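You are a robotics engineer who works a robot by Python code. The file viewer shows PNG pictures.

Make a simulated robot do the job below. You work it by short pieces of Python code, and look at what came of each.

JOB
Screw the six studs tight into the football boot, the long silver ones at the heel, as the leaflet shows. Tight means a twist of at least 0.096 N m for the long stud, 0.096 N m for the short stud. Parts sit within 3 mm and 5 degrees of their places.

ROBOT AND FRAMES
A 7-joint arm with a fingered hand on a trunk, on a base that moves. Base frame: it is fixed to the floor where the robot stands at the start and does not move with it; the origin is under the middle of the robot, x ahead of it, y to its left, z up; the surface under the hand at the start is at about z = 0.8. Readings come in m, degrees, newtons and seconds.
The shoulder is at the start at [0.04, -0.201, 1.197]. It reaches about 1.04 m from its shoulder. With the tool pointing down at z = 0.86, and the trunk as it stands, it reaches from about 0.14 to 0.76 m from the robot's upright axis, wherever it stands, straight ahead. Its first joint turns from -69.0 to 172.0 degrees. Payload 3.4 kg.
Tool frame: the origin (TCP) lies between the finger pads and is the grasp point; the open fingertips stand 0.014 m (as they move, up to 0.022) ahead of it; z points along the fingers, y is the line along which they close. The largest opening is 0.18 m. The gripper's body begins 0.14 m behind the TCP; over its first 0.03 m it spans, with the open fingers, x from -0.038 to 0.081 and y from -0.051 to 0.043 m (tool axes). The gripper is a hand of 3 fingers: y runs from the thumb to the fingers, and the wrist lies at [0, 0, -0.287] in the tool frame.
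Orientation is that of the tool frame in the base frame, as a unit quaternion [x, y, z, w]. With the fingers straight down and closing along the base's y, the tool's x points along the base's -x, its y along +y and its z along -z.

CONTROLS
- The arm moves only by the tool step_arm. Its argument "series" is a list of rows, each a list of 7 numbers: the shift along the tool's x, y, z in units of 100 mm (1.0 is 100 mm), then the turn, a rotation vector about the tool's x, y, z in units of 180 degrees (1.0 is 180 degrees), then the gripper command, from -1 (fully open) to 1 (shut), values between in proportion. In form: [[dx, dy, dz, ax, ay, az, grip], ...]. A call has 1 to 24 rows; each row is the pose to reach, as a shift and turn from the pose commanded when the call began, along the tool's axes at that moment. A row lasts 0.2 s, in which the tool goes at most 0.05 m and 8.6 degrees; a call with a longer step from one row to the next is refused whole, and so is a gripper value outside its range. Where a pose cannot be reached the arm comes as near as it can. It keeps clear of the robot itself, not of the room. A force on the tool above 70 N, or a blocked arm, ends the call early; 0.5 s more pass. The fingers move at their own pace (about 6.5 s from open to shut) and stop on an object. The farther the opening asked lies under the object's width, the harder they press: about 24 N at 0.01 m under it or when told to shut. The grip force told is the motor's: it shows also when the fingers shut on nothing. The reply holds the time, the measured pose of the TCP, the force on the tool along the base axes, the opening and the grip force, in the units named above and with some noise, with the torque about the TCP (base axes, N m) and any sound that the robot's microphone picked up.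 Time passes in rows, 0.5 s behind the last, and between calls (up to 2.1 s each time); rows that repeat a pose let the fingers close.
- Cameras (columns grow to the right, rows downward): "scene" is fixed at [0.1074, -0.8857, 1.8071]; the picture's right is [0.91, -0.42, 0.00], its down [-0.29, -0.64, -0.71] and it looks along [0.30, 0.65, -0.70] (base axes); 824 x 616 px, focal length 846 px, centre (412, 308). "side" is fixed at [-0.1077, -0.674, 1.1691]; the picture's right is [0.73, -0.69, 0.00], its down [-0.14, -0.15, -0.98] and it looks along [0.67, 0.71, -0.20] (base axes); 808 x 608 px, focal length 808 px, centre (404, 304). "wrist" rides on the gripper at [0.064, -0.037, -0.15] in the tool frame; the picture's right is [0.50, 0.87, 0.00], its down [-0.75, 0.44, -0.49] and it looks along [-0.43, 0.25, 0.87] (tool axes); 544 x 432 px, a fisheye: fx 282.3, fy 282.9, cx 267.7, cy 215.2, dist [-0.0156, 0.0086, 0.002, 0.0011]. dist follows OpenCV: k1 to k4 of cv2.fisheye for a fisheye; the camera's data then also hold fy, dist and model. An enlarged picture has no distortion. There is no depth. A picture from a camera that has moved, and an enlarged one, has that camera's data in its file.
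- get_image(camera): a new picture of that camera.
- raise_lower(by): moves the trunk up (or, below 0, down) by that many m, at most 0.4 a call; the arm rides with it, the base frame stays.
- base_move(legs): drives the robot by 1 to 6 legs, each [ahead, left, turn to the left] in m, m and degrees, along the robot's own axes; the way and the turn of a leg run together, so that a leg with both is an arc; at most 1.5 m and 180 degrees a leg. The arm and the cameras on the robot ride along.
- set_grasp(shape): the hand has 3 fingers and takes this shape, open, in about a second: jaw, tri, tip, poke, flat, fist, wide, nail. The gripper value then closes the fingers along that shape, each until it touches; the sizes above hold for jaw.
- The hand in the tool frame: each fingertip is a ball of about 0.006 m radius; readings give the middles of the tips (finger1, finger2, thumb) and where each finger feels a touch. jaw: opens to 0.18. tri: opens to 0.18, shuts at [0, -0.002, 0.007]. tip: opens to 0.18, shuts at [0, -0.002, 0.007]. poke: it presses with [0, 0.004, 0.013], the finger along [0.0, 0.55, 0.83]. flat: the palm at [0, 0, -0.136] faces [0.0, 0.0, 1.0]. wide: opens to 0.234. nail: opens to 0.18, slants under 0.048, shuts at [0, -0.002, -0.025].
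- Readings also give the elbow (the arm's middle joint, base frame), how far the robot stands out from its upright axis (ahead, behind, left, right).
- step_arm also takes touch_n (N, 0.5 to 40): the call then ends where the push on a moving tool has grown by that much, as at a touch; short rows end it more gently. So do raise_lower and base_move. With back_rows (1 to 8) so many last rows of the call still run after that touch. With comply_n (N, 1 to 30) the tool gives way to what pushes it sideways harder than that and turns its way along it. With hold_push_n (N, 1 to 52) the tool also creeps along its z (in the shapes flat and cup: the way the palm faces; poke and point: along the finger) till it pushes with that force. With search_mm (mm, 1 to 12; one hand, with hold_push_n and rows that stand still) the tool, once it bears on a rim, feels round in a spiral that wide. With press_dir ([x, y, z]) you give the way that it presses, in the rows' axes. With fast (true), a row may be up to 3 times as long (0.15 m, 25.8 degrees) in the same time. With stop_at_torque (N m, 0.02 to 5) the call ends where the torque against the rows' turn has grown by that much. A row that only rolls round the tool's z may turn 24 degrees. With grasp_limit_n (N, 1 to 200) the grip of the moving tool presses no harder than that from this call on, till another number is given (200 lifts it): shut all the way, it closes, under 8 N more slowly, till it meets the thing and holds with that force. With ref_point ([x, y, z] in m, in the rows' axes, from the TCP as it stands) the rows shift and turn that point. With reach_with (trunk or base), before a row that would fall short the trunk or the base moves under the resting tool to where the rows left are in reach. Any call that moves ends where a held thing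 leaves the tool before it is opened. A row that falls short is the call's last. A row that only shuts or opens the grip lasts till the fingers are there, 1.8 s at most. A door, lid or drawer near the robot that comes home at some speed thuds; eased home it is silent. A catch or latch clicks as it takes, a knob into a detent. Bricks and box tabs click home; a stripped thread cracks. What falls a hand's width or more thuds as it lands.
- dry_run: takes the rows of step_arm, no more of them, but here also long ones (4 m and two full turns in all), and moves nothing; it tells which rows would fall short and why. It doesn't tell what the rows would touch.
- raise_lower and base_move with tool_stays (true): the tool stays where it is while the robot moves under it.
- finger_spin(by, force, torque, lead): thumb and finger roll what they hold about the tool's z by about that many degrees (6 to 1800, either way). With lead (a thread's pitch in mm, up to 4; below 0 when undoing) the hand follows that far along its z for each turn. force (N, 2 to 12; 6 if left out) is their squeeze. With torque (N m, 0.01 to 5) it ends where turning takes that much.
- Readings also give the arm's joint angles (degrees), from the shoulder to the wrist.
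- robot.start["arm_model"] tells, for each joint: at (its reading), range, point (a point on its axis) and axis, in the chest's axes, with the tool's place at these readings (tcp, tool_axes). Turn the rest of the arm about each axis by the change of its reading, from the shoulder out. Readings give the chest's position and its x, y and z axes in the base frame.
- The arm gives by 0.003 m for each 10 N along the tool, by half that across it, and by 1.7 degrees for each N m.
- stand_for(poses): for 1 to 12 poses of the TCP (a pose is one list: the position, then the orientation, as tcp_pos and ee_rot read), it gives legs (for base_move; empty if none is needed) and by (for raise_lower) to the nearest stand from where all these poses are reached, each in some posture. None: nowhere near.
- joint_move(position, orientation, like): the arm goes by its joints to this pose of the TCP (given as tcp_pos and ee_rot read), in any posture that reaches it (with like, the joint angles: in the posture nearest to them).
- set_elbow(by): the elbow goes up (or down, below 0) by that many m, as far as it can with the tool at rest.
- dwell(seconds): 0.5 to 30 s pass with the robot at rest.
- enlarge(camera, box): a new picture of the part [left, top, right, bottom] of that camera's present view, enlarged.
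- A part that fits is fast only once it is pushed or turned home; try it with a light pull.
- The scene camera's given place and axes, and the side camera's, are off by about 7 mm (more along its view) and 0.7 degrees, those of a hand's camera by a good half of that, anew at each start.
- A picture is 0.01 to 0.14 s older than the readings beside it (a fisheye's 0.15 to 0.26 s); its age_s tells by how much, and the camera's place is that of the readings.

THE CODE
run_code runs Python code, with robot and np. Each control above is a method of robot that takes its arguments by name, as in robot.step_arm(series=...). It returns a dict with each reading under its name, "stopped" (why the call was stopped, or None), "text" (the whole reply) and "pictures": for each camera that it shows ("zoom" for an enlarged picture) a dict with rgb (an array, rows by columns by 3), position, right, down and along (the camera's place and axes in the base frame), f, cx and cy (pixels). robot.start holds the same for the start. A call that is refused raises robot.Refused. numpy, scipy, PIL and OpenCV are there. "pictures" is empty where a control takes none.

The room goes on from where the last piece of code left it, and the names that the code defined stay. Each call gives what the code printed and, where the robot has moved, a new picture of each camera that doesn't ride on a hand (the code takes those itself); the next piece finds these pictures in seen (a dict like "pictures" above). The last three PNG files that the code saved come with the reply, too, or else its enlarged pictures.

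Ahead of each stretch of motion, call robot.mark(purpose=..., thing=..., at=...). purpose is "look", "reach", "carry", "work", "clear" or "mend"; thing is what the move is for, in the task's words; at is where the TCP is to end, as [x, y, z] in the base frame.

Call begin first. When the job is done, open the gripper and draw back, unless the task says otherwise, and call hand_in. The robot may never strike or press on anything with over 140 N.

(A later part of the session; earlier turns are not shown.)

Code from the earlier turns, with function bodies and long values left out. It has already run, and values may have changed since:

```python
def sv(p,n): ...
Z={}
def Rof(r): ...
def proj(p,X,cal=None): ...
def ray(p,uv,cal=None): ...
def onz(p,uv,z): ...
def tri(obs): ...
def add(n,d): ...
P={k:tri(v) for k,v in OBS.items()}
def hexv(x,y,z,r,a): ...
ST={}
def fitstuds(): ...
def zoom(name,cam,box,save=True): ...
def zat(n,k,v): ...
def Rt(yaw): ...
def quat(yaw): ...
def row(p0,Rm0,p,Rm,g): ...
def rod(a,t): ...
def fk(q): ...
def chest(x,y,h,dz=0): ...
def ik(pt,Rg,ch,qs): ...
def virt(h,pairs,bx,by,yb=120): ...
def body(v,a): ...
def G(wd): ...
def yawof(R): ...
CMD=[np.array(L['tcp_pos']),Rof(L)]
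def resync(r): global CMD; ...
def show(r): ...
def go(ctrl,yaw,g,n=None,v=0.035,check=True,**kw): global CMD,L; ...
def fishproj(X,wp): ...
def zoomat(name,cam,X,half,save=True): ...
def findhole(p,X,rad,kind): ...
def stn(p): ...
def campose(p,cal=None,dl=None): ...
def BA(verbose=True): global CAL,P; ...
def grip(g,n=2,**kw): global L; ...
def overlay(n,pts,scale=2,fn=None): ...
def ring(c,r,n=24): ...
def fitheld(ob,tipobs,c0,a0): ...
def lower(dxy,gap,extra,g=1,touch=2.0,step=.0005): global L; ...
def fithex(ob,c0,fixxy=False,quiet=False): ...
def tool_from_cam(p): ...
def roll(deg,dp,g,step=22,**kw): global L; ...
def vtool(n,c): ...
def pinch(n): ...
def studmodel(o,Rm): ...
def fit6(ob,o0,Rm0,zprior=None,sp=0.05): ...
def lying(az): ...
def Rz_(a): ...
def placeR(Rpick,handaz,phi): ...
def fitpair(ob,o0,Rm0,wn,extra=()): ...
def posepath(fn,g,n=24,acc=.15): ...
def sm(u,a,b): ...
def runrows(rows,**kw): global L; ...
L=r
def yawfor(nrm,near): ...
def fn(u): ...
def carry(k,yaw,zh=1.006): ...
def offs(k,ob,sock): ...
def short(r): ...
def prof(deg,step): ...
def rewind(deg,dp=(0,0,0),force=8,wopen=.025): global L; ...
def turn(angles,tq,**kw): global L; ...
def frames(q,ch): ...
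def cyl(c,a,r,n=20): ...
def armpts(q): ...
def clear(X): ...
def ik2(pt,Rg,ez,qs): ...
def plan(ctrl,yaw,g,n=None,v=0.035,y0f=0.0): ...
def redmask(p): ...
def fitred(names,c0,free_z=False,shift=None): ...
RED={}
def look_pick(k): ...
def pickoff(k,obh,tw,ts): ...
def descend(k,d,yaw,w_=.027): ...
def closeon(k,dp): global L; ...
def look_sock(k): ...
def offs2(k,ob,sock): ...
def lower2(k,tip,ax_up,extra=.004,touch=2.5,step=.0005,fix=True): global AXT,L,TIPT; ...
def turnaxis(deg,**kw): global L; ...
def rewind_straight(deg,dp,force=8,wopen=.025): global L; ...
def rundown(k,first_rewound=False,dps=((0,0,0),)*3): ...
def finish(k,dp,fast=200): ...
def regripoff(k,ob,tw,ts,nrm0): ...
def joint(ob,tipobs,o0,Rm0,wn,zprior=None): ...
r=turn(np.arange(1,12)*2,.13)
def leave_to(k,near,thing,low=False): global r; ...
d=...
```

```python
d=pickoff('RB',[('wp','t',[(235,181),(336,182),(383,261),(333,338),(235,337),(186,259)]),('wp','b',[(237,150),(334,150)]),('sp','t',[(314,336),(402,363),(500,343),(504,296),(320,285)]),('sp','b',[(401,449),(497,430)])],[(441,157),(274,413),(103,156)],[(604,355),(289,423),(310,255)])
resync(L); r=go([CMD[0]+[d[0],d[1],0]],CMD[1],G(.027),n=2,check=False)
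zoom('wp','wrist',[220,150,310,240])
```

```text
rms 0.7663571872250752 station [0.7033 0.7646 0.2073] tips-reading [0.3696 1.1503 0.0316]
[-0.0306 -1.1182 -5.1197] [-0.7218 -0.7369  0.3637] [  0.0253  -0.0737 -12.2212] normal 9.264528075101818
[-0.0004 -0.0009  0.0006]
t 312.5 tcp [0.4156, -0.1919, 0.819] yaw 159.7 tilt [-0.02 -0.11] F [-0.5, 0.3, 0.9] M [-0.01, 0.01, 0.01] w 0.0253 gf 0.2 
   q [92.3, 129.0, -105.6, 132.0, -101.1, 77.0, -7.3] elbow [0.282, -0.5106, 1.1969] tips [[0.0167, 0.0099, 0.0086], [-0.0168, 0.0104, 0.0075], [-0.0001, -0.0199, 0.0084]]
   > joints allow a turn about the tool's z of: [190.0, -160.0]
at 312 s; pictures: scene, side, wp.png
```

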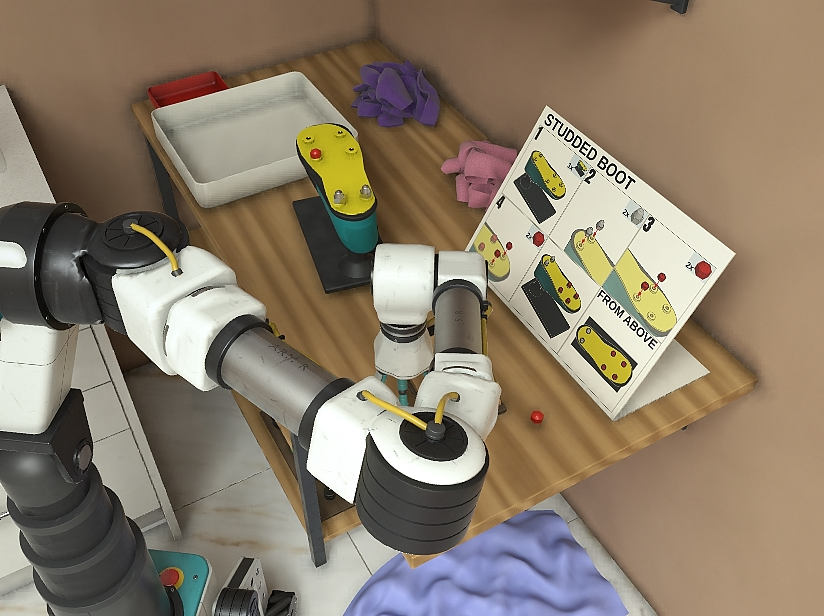

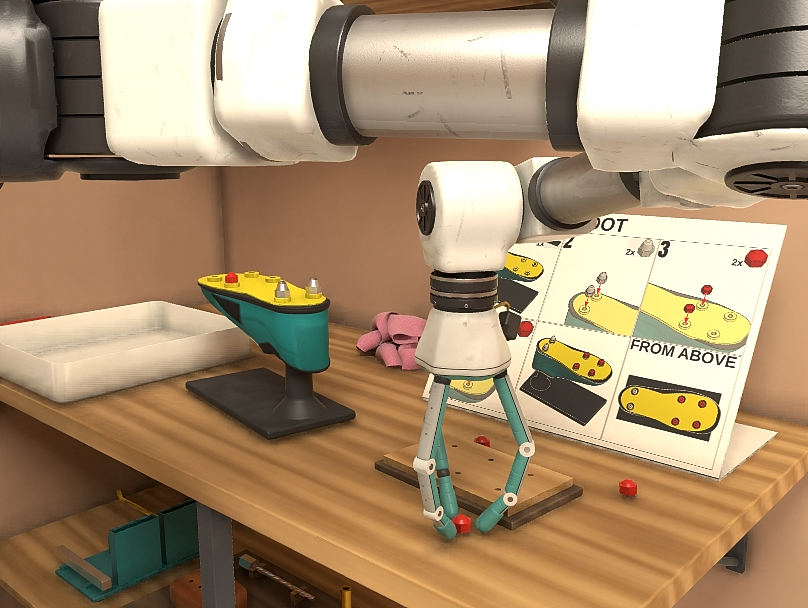

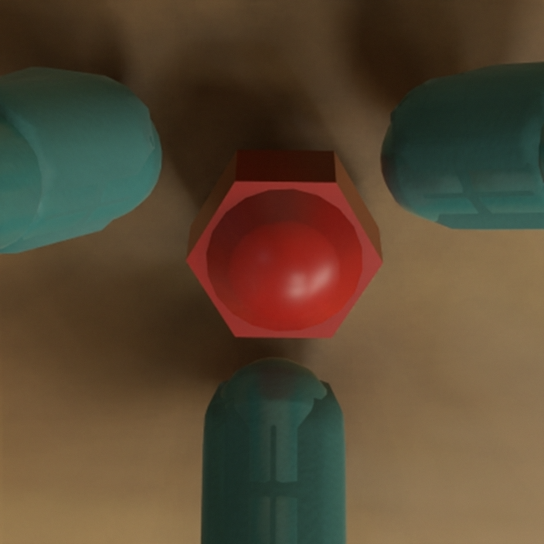

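```python
rt=np.array(Z['wp']['right']); resync(L); r=go([CMD[0]+rt*.0012*[1,1,0]],CMD[1],G(.027),n=2,check=False)
zoom('wp','wrist',[220,150,310,240])
```

```text
t 313.2 tcp [0.4167, -0.1934, 0.817] yaw 159.7 tilt [-0.02 -0.11] F [0.2, 0.0, -0.2] M [0.02, -0.01, 0.02] w 0.0253 gf 0.0 
   q [92.2, 129.3, -105.6, 131.9, -101.1, 76.9, -7.6] elbow [0.2791, -0.5115, 1.1932] tips [[0.0167, 0.0099, 0.0086], [-0.0168, 0.0104, 0.0075], [-0.0001, -0.0199, 0.0084]]
   > joints allow a turn about the tool's z of: [190.0, -160.0]
at 313 s; pictures: scene, side, wp.png
```

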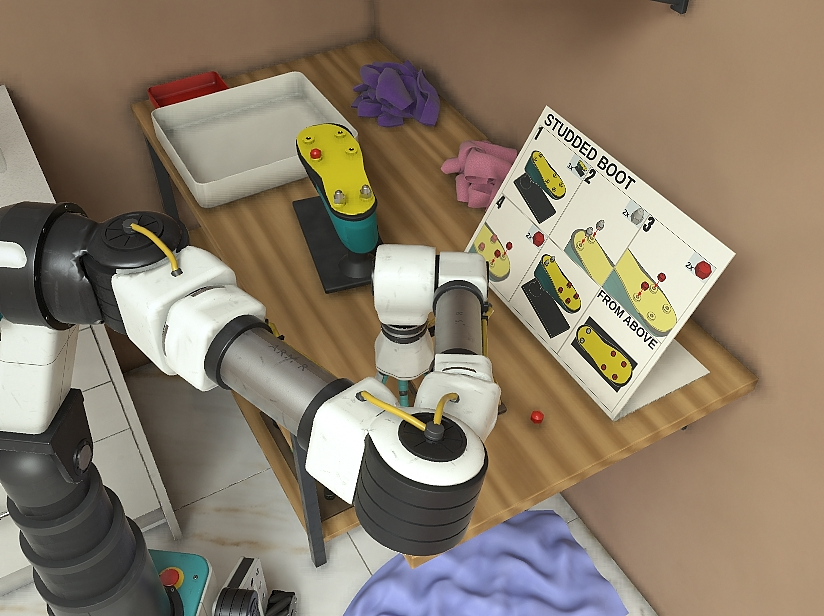

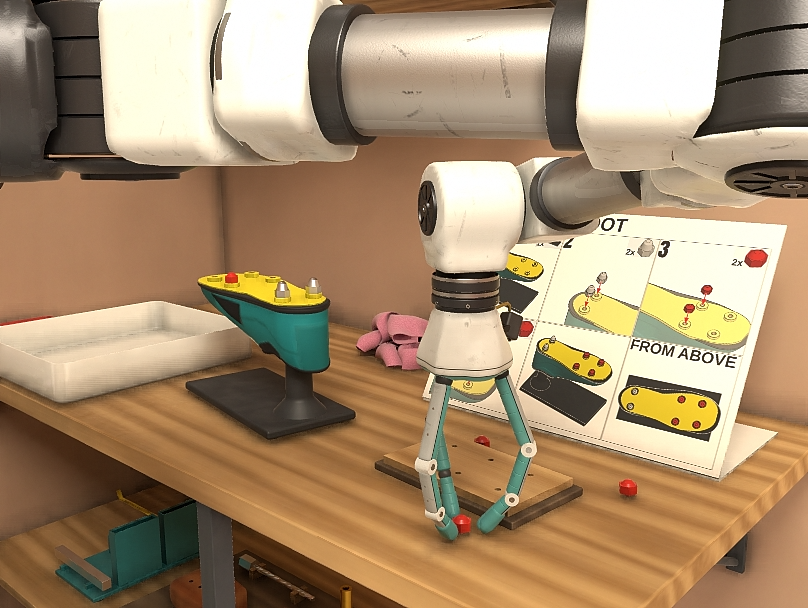

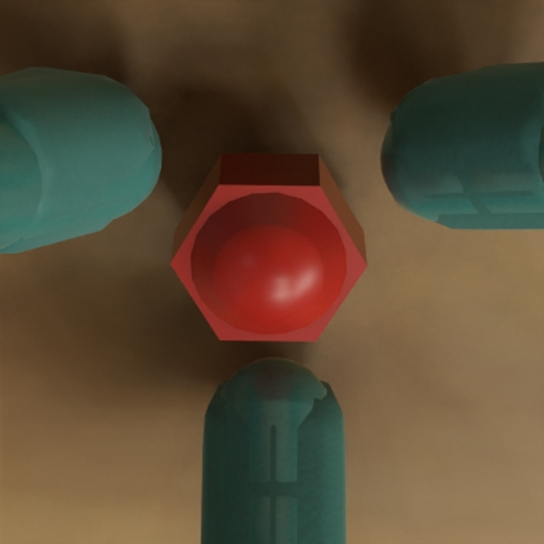

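```python
r=grip(1,grasp_limit_n=10)
zoom('wp','wrist',[220,150,310,240]); zoomat('sp','side',RED['RB'][0]+[0,0,.01],30)
```

```text
t 314.3 tcp [0.4166, -0.1934, 0.8169] yaw 159.7 tilt [-0.02 -0.11] F [-0.6, 0.4, -0.2] M [0.0, -0.01, -0.03] w 0.016 gf 9.8 
   q [92.2, 129.3, -105.6, 132.0, -101.1, 76.9, -7.6] elbow [0.2791, -0.5115, 1.1932] tips [[0.0112, 0.0075, 0.0076], [-0.0123, 0.0073, 0.0071], [0.0005, -0.0129, 0.0067]]
   > mean force: [-0.22, -0.28, 0.22]
   > touch: [[0.0078, 0.0056, 0.0071], [-0.0093, 0.0048, 0.0073], [0.0002, -0.0089, 0.0072]]
   > joints allow a turn about the tool's z of: [190.0, -160.0]
at 314 s; pictures: scene, side, wp.png, sp.png
```

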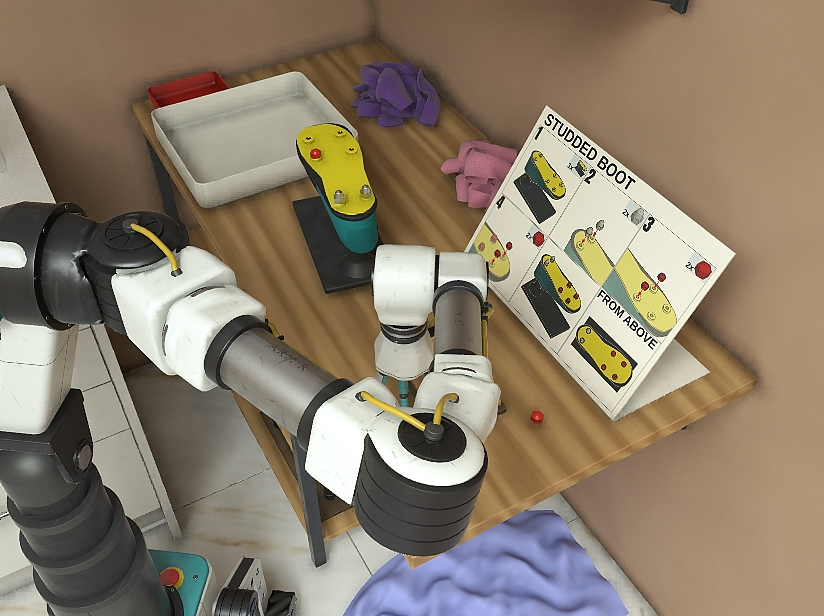

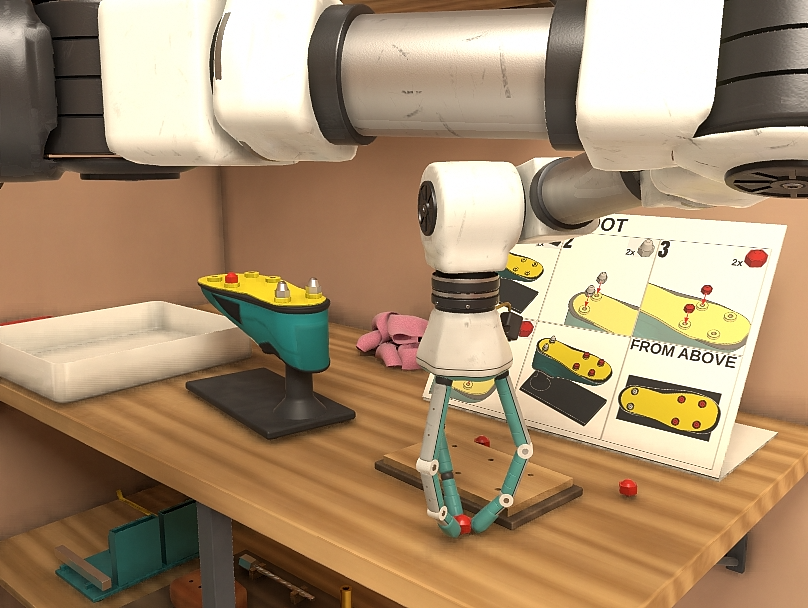

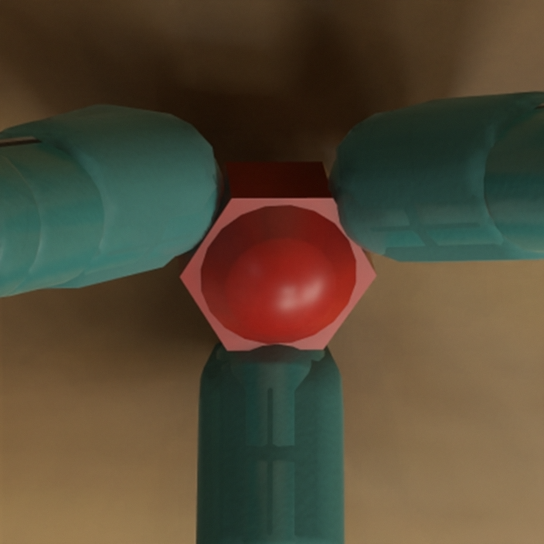

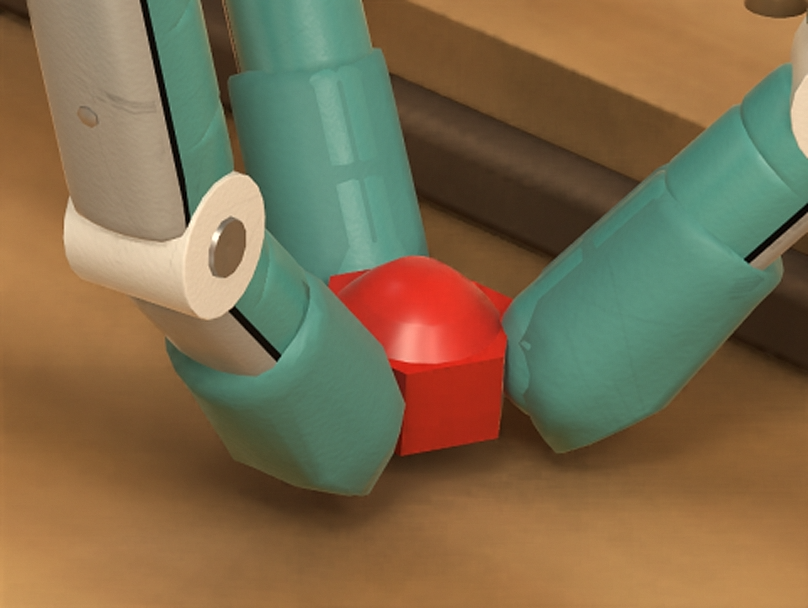

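```python
hx,hy=P['M2'][:2]; resync(L); x,y=CMD[0][:2]
robot.mark(purpose='carry',thing='short red stud to the far middle socket',at=[float(hx),float(hy),0.989])
ctrl=[[x,y,.94],[.43,.02,1.04],[.465,.18,1.035],[.515,.26,1.012],[hx,hy,1.003]]
print(plan(ctrl,305,1,24)[2][11:])
r=go(ctrl,305,1,n=24); look_sock('M2')
```

```text
[[ 0.4305 -0.0047  1.0219]
 [ 0.4353  0.0319  1.0311]
 [ 0.4412  0.0685  1.0365]
 [ 0.4484  0.1041  1.0374]
 [ 0.4568  0.1379  1.0357]
 [ 0.4665  0.169   1.0329]
 [ 0.4776  0.1967  1.0288]
 [ 0.49    0.22    1.0235]
 [ 0.5022  0.2388  1.0177]
 [ 0.5128  0.2536  1.0124]
 [ 0.5213  0.264   1.0077]
 [ 0.527   0.2699  1.0043]
 [ 0.5291  0.2717  1.003 ]]
t 320.3 tcp [0.5289, 0.272, 1.0076] yaw -55.0 tilt [0.41 0.04] F [-0.2, -0.1, 0.0] M [0.0, -0.04, 0.02] w 0.0161 gf 9.9 
   q [94.3, 50.7, -75.3, 74.4, -94.5, 104.5, -133.5] elbow [0.5033, -0.0756, 1.2112] tips [[0.0112, 0.0075, 0.0076], [-0.0121, 0.007, 0.0072], [0.0005, -0.0129, 0.0067]]
   > touch: [[0.0083, 0.005, 0.0069], [-0.0092, 0.0046, 0.0061], [0.0001, -0.0088, 0.0068]]
   > joints allow a turn about the tool's z of: [300.0, -30.0]
at 320 s; pictures: scene, side, wh.png, sh.png, ch.png
```

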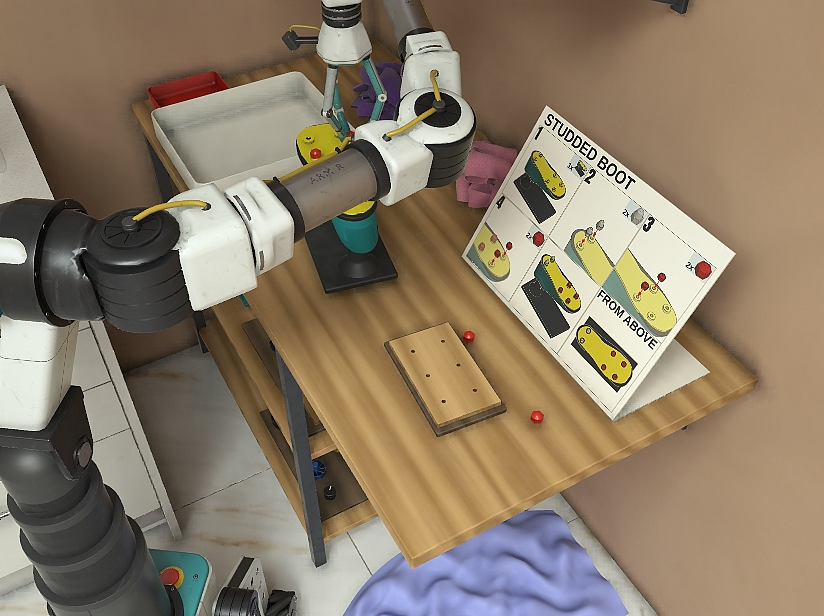

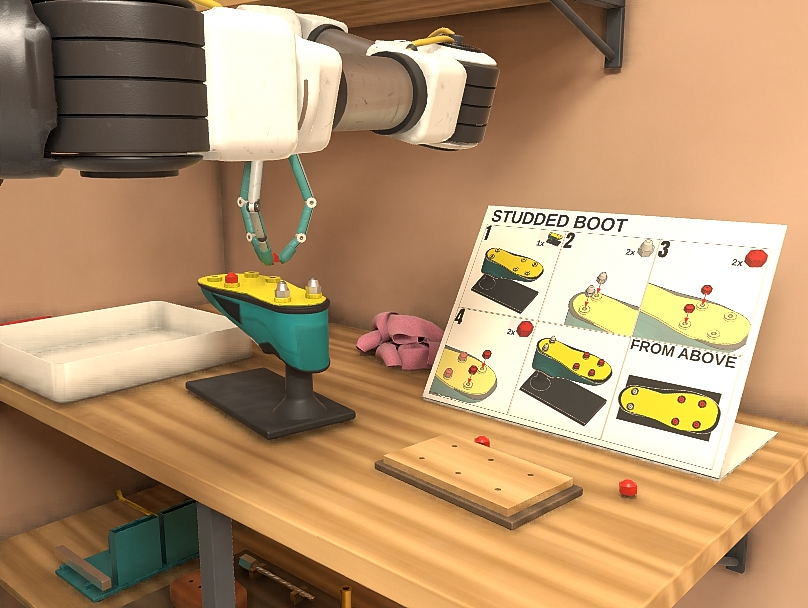

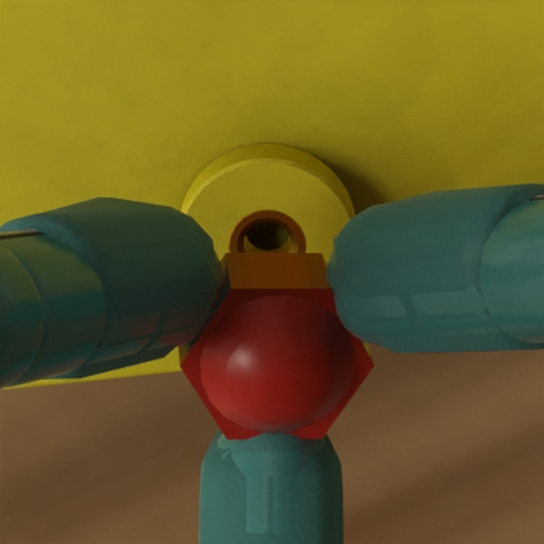

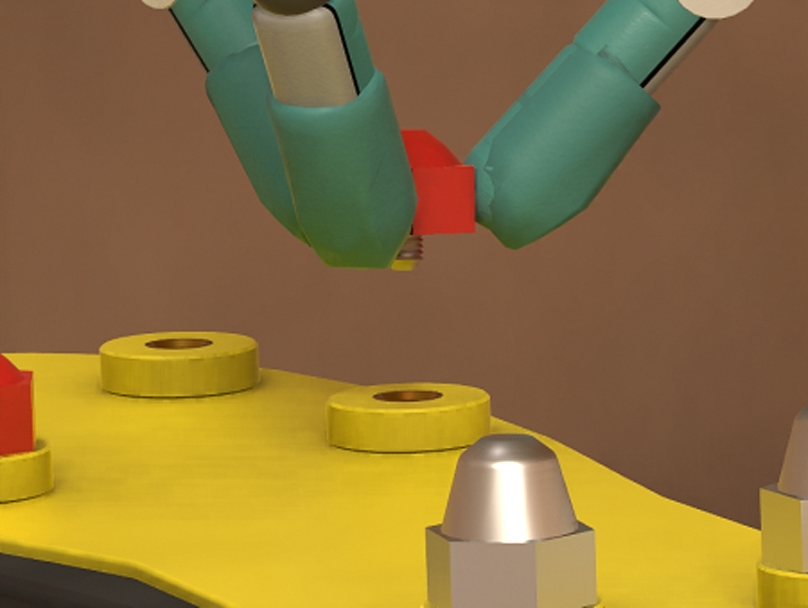

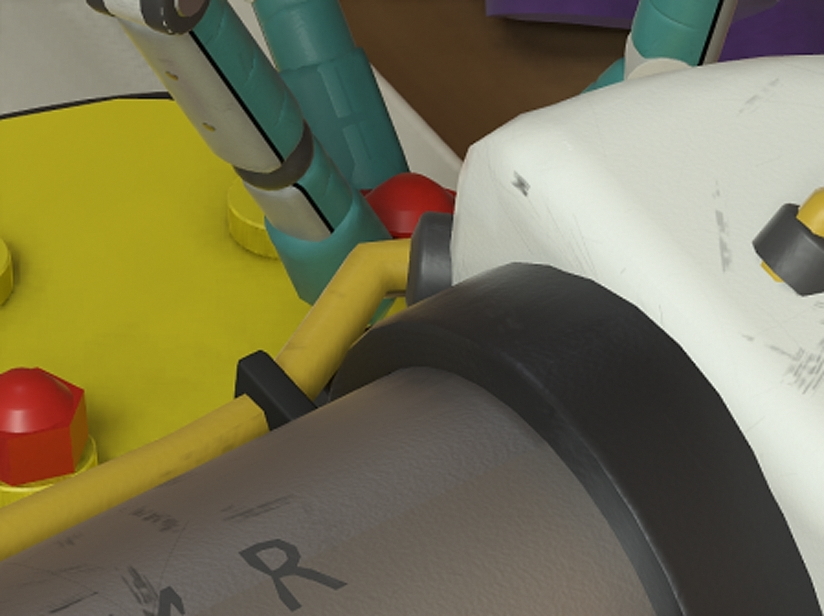

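```python
tip,axs_=offs2('M2',[('wh','t',[(229,289),(329,289),(375,365),(323,438),(227,438),(180,365)]),('wh','b',[(228,253),(324,253)]),('sh','t',[(474,166)]),('sh','b',[(475,232)]),('sh','tip',[(403,267)])],(268,245.5))
print(np.degrees(Rof(L).T@axs_))
```

```text
rms 0.7647878455189097 station [-2.2139  2.5639 -0.4953]
tilt [4.0768 1.1924] tip-socket [ 0.2769  0.4657 17.0823] tip-tcp [  0.4604   0.1974 -17.6603] [408.275  396.6679] [415.7965 377.0106]
[ -1.5581   4.385  -57.1065]
at 320 s; pictures: none, as the robot has not moved
```

```python
r=lower2('M2',tip,axs_)
```

```text
t 323.6 tcp [0.5283, 0.2708, 0.9888] yaw -54.9 tilt [3.86 1.48] F [0.8, 0.9, 0.6] M [0.06, -0.04, -0.02] w 0.0169 gf 10.6 
   q [92.9, 52.4, -75.8, 79.8, -97.3, 101.3, -130.5] elbow [0.5041, -0.0857, 1.2023] tips [[0.0112, 0.0075, 0.0076], [-0.0124, 0.007, 0.0067], [-0.0002, -0.011, 0.0061]]
   > touch: [[0.0078, 0.0065, 0.0068], [-0.0101, 0.0049, 0.0072], [-0.0003, -0.0093, 0.0065]]
   > joints allow a turn about the tool's z of: [300.0, -40.0]
   > stopped in row 14: the force on the tool changed by as much as was asked; the commanded pose now lies on the row's line, as far along as the tool got
at 324 s; pictures: scene, side, wh.png, sh.png
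```

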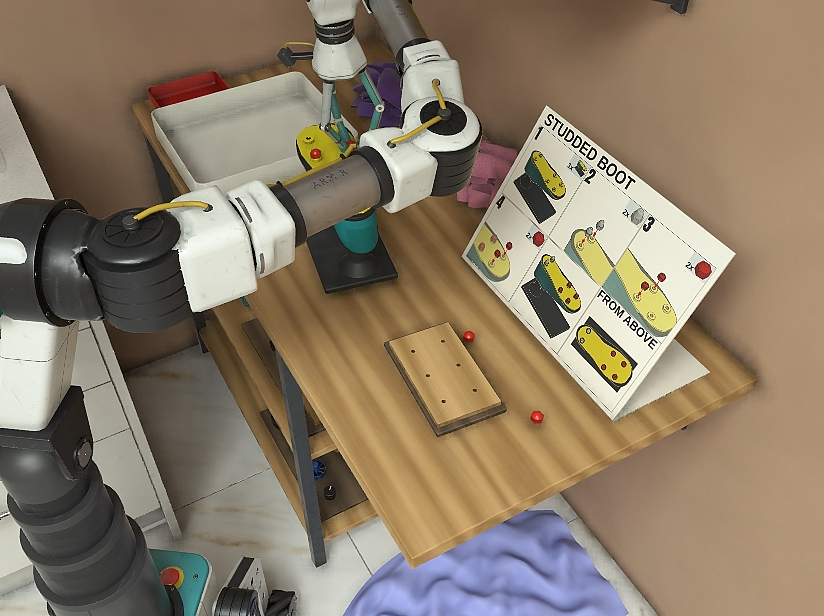

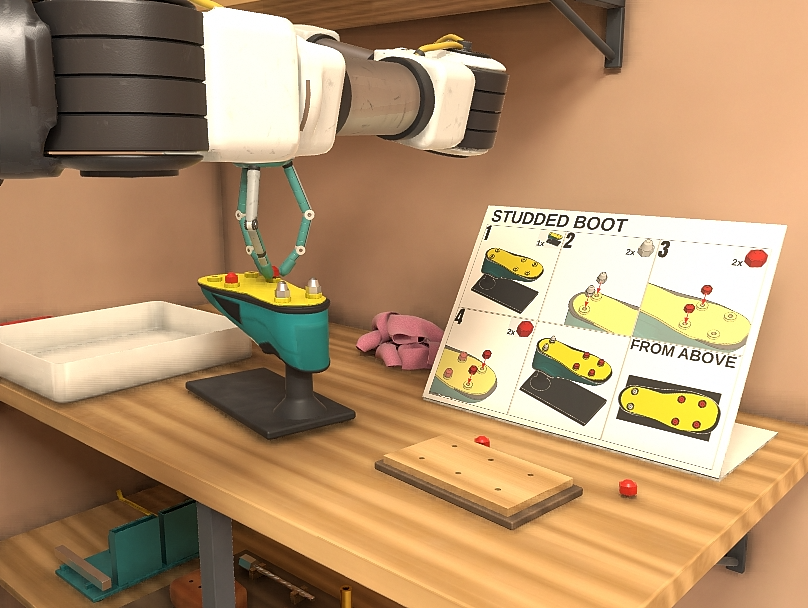

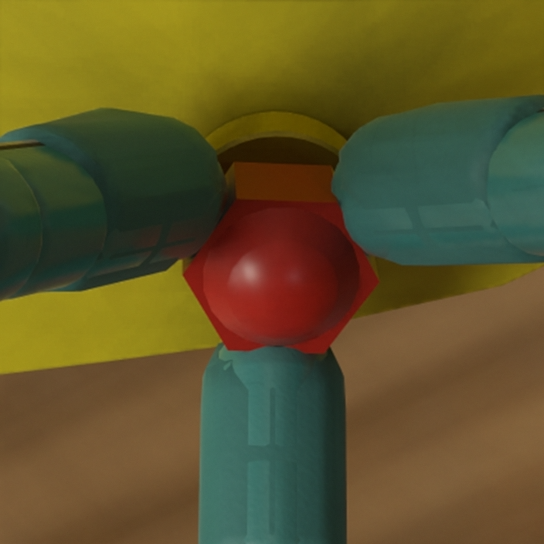

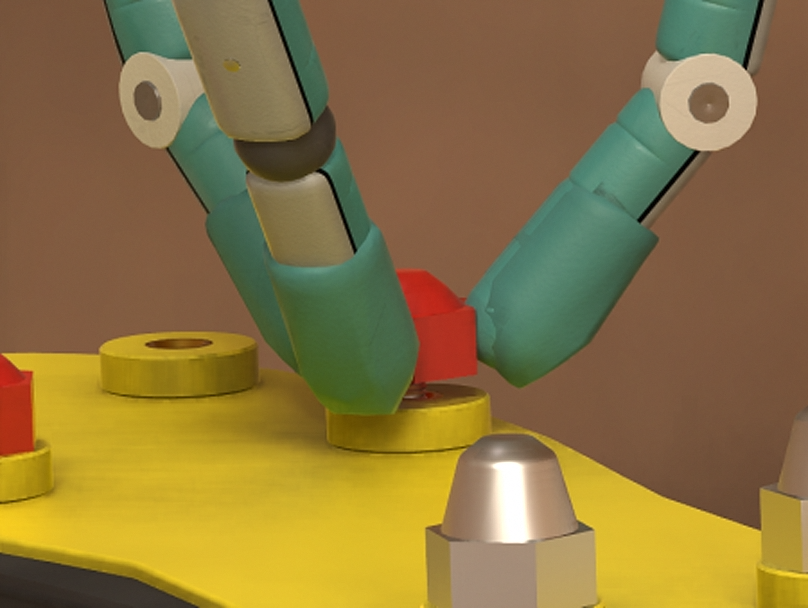

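```python
def turnaxis(deg,ref=(0,.0006,.007),**kw):
    global L
    n=int(np.ceil(deg/8.5)); ax=AXT/np.linalg.norm(AXT)
    rows=[[0,0,0,*(ax*deg*i/n/180),1] for i in range(1,n+1)]; rows=[[float(v) for v in x] for x in rows]
    t=robot.dry_run(series=rows)['text']; assert t.startswith('every'),t
    r=robot.step_arm(series=rows,ref_point=list(ref),hold_push_n=1.5,stop_at_torque=.1,**kw); L=r; resync(r); short(r); return r
robot.mark(purpose='work',thing='screw the short red stud into the far middle socket',at=[float(P['M2'][0]),float(P['M2'][1]),0.985])
r=turnaxis(200,grasp_limit_n=8)
if not r['stopped']: r=turnaxis(90)
zoom('wh','wrist',[220,150,310,240]); zoomat('sh','side',P['M2']+[0,0,.012],28); show(r)
```

```text
t 329.0 tcp [0.5289, 0.2708, 0.9872] yaw 104.8 F [2.1, -1.0, 3.5] M [0.01, -0.05, 0.03] w 0.0152 gf 7.6 j7 63.7 el [0.5023, -0.0721, 1.1828] c [ 0.1 -0.7  7.5] None []
t 331.8 tcp [0.5277, 0.2697, 0.9872] yaw 14.8 F [1.3, 0.7, 1.8] M [0.02, 0.01, 0.04] w 0.0167 gf 8.5 j7 157.1 el [0.507, -0.0958, 1.1729] c [-0.4  0.3  7. ] None []
t 331.8 tcp [0.5277, 0.2697, 0.9872] yaw 14.8 tilt [0.27 5.  ] F [1.3, 0.7, 1.8] M [0.02, 0.01, 0.04] w 0.0167 gf 8.5 
   q [84.3, 53.4, -63.0, 79.9, -99.2, 102.9, 157.1] elbow [0.507, -0.0958, 1.1729] tips [[0.011, 0.0064, 0.0074], [-0.012, 0.0071, 0.007], [-0.0001, -0.0125, 0.0066]]
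   > touch: [[0.0071, 0.0062, 0.0064], [-0.0096, 0.0047, 0.0068], [-0.0001, -0.0094, 0.0069]]
   > joints allow a turn about the tool's z of: [10.0, -320.0]
at 332 s; pictures: scene, side, wh.png, sh.png
```

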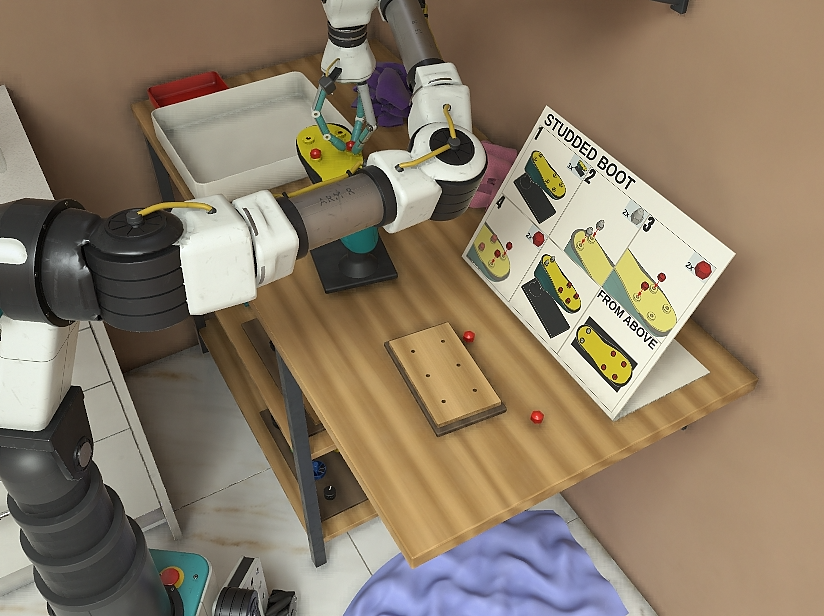

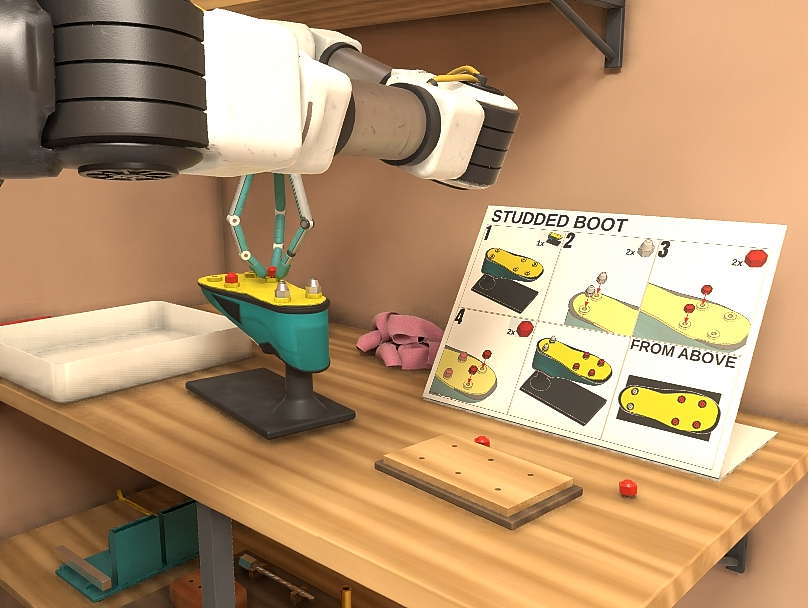

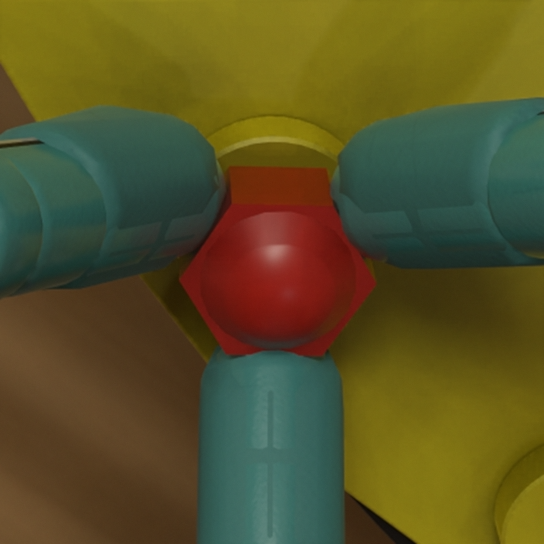

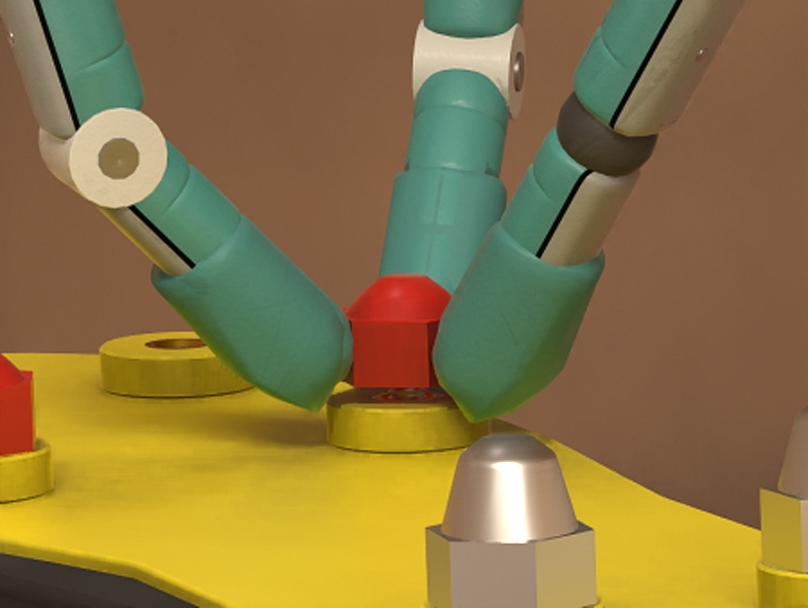

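```python
r=rewind_straight(300,[.0004,.0003,.0002])
if not r['stopped'] and .014<r['grip_width']<.02: r=rundown('M2',True)
```

```text
t 337.4 tcp [0.5295, 0.2695, 0.9867] yaw 314.8 F [0.5, 0.7, -0.2] M [0.01, 0.0, 0.01] w 0.0173 gf 5.7 j7 -143.6 el [0.5029, -0.0762, 1.1959] c [0.6 0.3 6. ] None []
t 341.1 tcp [0.5298, 0.2695, 0.9862] yaw 14.8 F [3.4, 1.3, 0.1] M [0.06, -0.02, 0.0] w 0.0163 gf 8.0 j7 155.7 el [0.5002, -0.0707, 1.1775] c [-0.3 -0.   6.1] None []
t 346.1 tcp [0.5279, 0.2699, 0.9865] yaw 315.1 F [-0.1, -0.6, -0.5] M [-0.02, -0.01, 0.02] w 0.0154 gf 8.1 j7 -144.0 el [0.5005, -0.0769, 1.1942] c [-0.   0.7  7.1] None []
t 349.7 tcp [0.5298, 0.2705, 0.9862] yaw 14.9 F [2.4, 0.3, 0.0] M [0.02, -0.02, 0.05] w 0.0152 gf 8.0 j7 155.8 el [0.5023, -0.0721, 1.1765] c [-0.2  0.8  7.3] None []
t 354.9 tcp [0.5285, 0.2707, 0.9857] yaw 315.1 F [0.5, 1.0, -0.3] M [0.03, 0.01, 0.03] w 0.0176 gf 8.0 j7 -144.0 el [0.5045, -0.0742, 1.1947] c [-0.1  0.9  6.3] None []
t 358.5 tcp [0.529, 0.2706, 0.9853] yaw 15.1 F [0.7, -0.1, -0.2] M [0.0, 0.01, 0.04] w 0.0167 gf 8.1 j7 155.7 el [0.5021, -0.0731, 1.1768] c [-0.2  0.7  6.6] None []
at 358 s; pictures: scene, side, seq.png, wh.png, sh.png
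```

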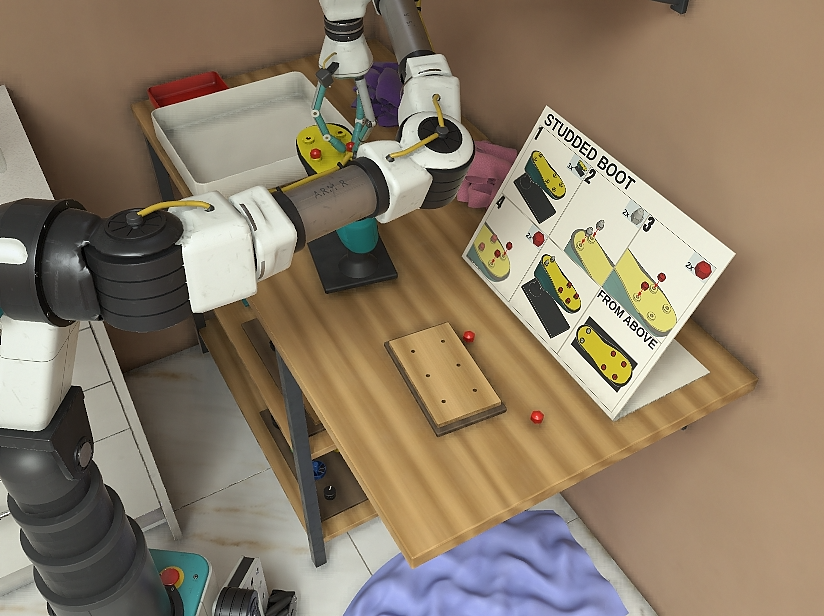

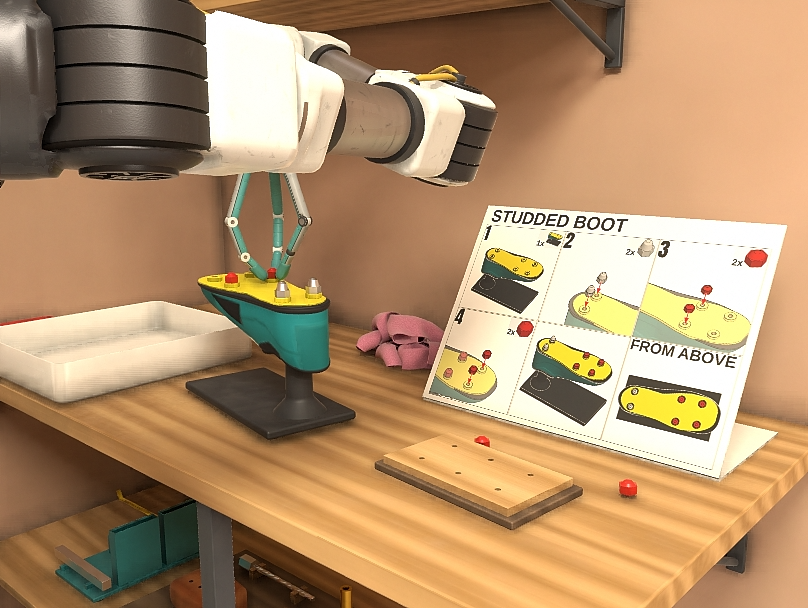

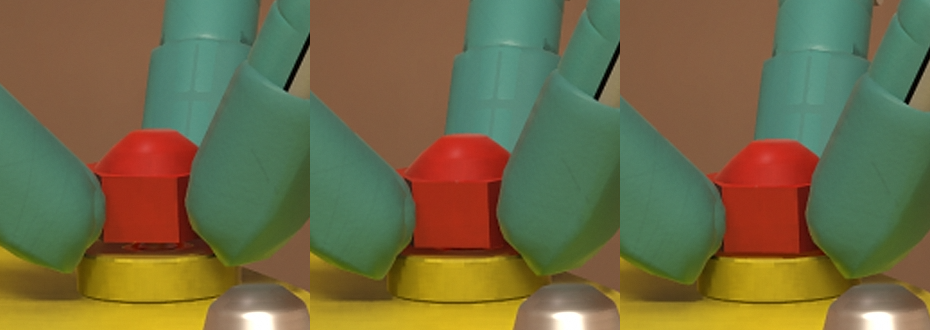

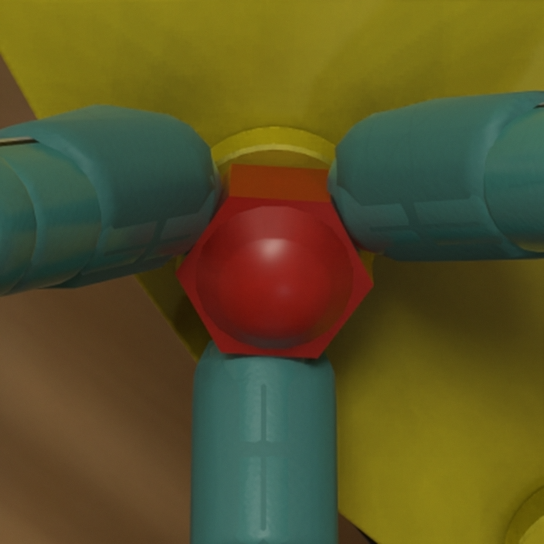

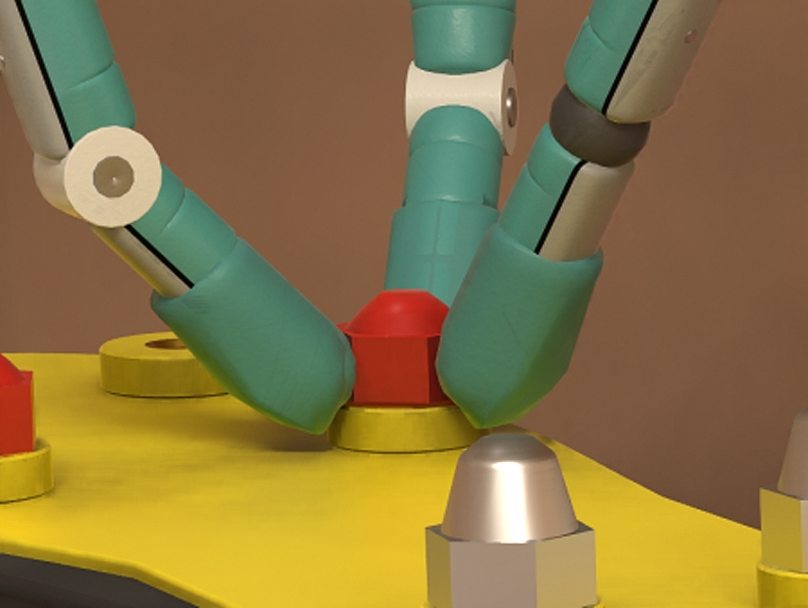

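```python
def finish(k,dp,fast=225,end=292,tq=.125):
    r=rewind(300,dp=dp,force=18); y0=yawof(Rof(L))
    a=np.cumsum([12,23.5,23.5,23.5,23.5,23.5,23.5,23.5,22,16,10.5]); a=a*fast/a[-1]; a=np.r_[a,a[-1]+np.arange(1,14)*(end-fast)/13]
    r=turn(a,tq); print('turned',(y0-yawof(Rof(L)))%360)
    zoom('wh','wrist',[220,150,310,240]); zoomat('sh','side',P[k]+[0,0,.012],28); show(r); return r
r=finish('M2',(.0006,.0006,.0008))
```

```text
t 363.7 tcp [0.5285, 0.2709, 0.986] yaw 315.3 F [-1.3, -0.5, 0.0] M [0.02, -0.06, -0.02] w 0.0158 gf 13.5 j7 -144.0 el [0.5021, -0.0773, 1.1957] c [-0.1  1.1  7.1] None []
t 368.3 tcp [0.5302, 0.2693, 0.9838] yaw 52.0 F [0.9, 0.1, -0.6] M [-0.02, -0.01, 0.16] w 0.0166 gf 18.2 j7 118.6 el [0.5025, -0.0718, 1.1812] c [1.3 1.2 5.9] stopped in row 19: the torque grew by the amount asked; the commanded pose is now the measured one []
turned 263.38179380646113
t 368.3 tcp [0.5302, 0.2693, 0.9838] yaw 52.0 tilt [-0.16 -0.46] F [0.9, 0.1, -0.6] M [-0.02, -0.01, 0.16] w 0.0166 gf 18.2 
   q [86.8, 49.7, -66.1, 74.4, -100.0, 106.9, 118.6] elbow [0.5025, -0.0718, 1.1812] tips [[0.0133, 0.0047, 0.0062], [-0.0101, 0.0095, 0.0056], [0.0007, -0.0106, 0.0059]]
   > touch: [[0.0084, 0.0037, 0.0057], [-0.0074, 0.0064, 0.0057], [0.0001, -0.0082, 0.0065]]
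   > joints allow a turn about the tool's z of: [50.0, -290.0]
   > stopped in row 19: the torque grew by the amount asked; the commanded pose is now the measured one
at 368 s; pictures: scene, side, wh.png, sh.png
```

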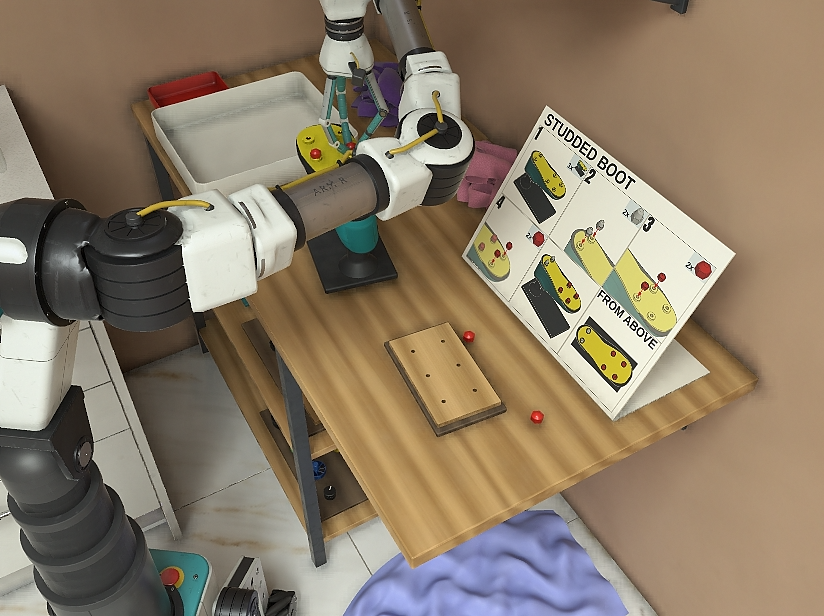

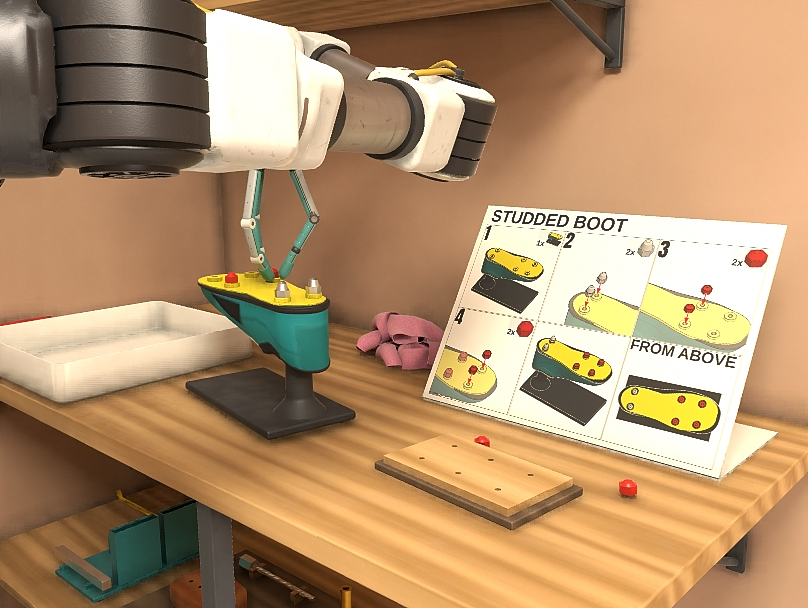

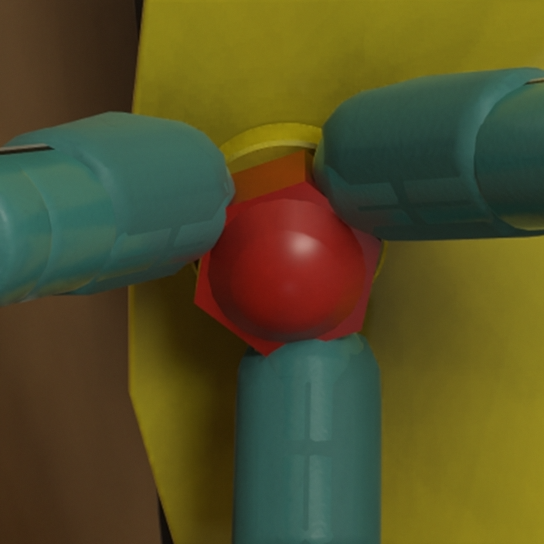

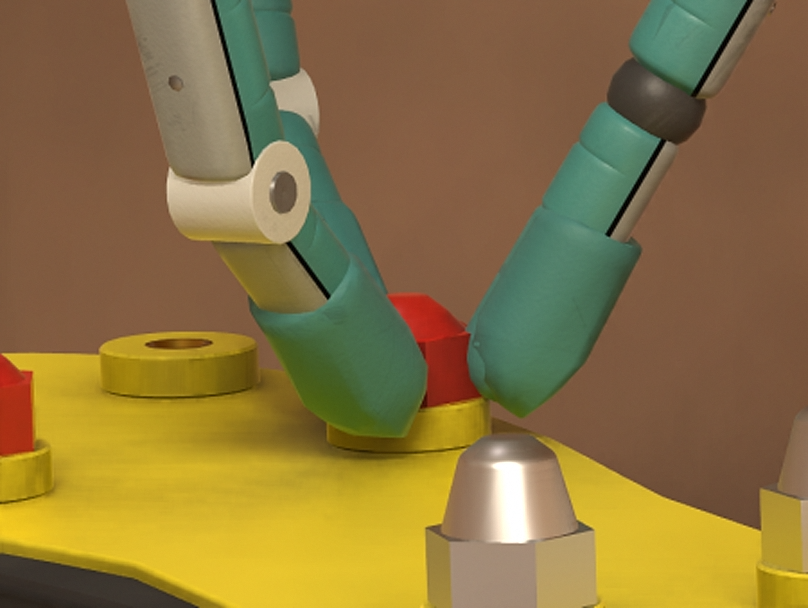

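```python
def leave_to(k,yaw,thing,mid,wopen=.032,zh=.862):
    global r
    robot.mark(purpose='clear',thing='short red stud in the sole',at=[float(v) for v in L['tcp_pos']])
    r=grip(G(.027),n=1); resync(L); px,py=CMD[0][:2]
    c,nrm=RED[k]; x,y=c[:2]
    robot.mark(purpose='reach',thing=thing,at=[float(x),float(y),0.8185])
    ctrl=[[px,py,.996],[px,py,1.012]]+mid+[[x,y,.96],[x,y,zh]]
    print(plan(ctrl,yaw,1,24)[2][:14])
    r=go(ctrl,yaw,G(wopen),n=24); look_pick(k)
leave_to('RC',158.7,'third short red stud',[[.49,.22,1.02],[.475,.13,1.03],[.49,-.02,1.02]])
```

```text
t 369.7 tcp [0.5297, 0.2701, 0.9839] yaw 52.0 tilt [-0.21 -0.36] F [0.4, 0.1, 0.4] M [0.01, 0.01, -0.02] w 0.0286 gf 0.1 
   q [86.7, 49.7, -66.1, 74.4, -99.9, 106.9, 118.7] elbow [0.4998, -0.0722, 1.18] tips [[0.0171, 0.0086, 0.0073], [-0.0158, 0.0102, 0.007], [-0.0001, -0.0185, 0.0072]]
   > mean force: [0.34, -0.11, -0.6]
   > joints allow a turn about the tool's z of: [50.0, -290.0]
[[ 0.5297  0.2701  0.9872]
 [ 0.5297  0.2701  0.9969]
 [ 0.5265  0.266   1.0098]
 [ 0.5142  0.2505  1.015 ]
 [ 0.5001  0.2302  1.0182]
 [ 0.4891  0.2035  1.0217]
 [ 0.482   0.172   1.0253]
 [ 0.479   0.1369  1.0273]
 [ 0.4793  0.0993  1.0272]
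 [ 0.482   0.0601  1.0253]
 [ 0.488   0.0202  1.0216]
 [ 0.4981 -0.0191  1.0158]
 [ 0.5109 -0.0575  1.0086]
 [ 0.5253 -0.0945  1.0005]]
t 375.3 tcp [0.5995, -0.255, 0.8629] yaw 158.8 tilt [ 0.2  -0.15] F [-0.9, 0.1, 0.5] M [0.01, 0.03, -0.02] w 0.0339 gf 0.0 
   q [89.1, 121.3, -95.1, 99.2, -89.5, 80.4, -32.8] elbow [0.3256, -0.485, 1.2125] tips [[0.0199, 0.0107, 0.007], [-0.0185, 0.0113, 0.0074], [-0.0003, -0.0222, 0.0067]]
   > joints allow a turn about the tool's z of: [200.0, -130.0]
at 375 s; pictures: scene, side, wp.png, sp.png
```

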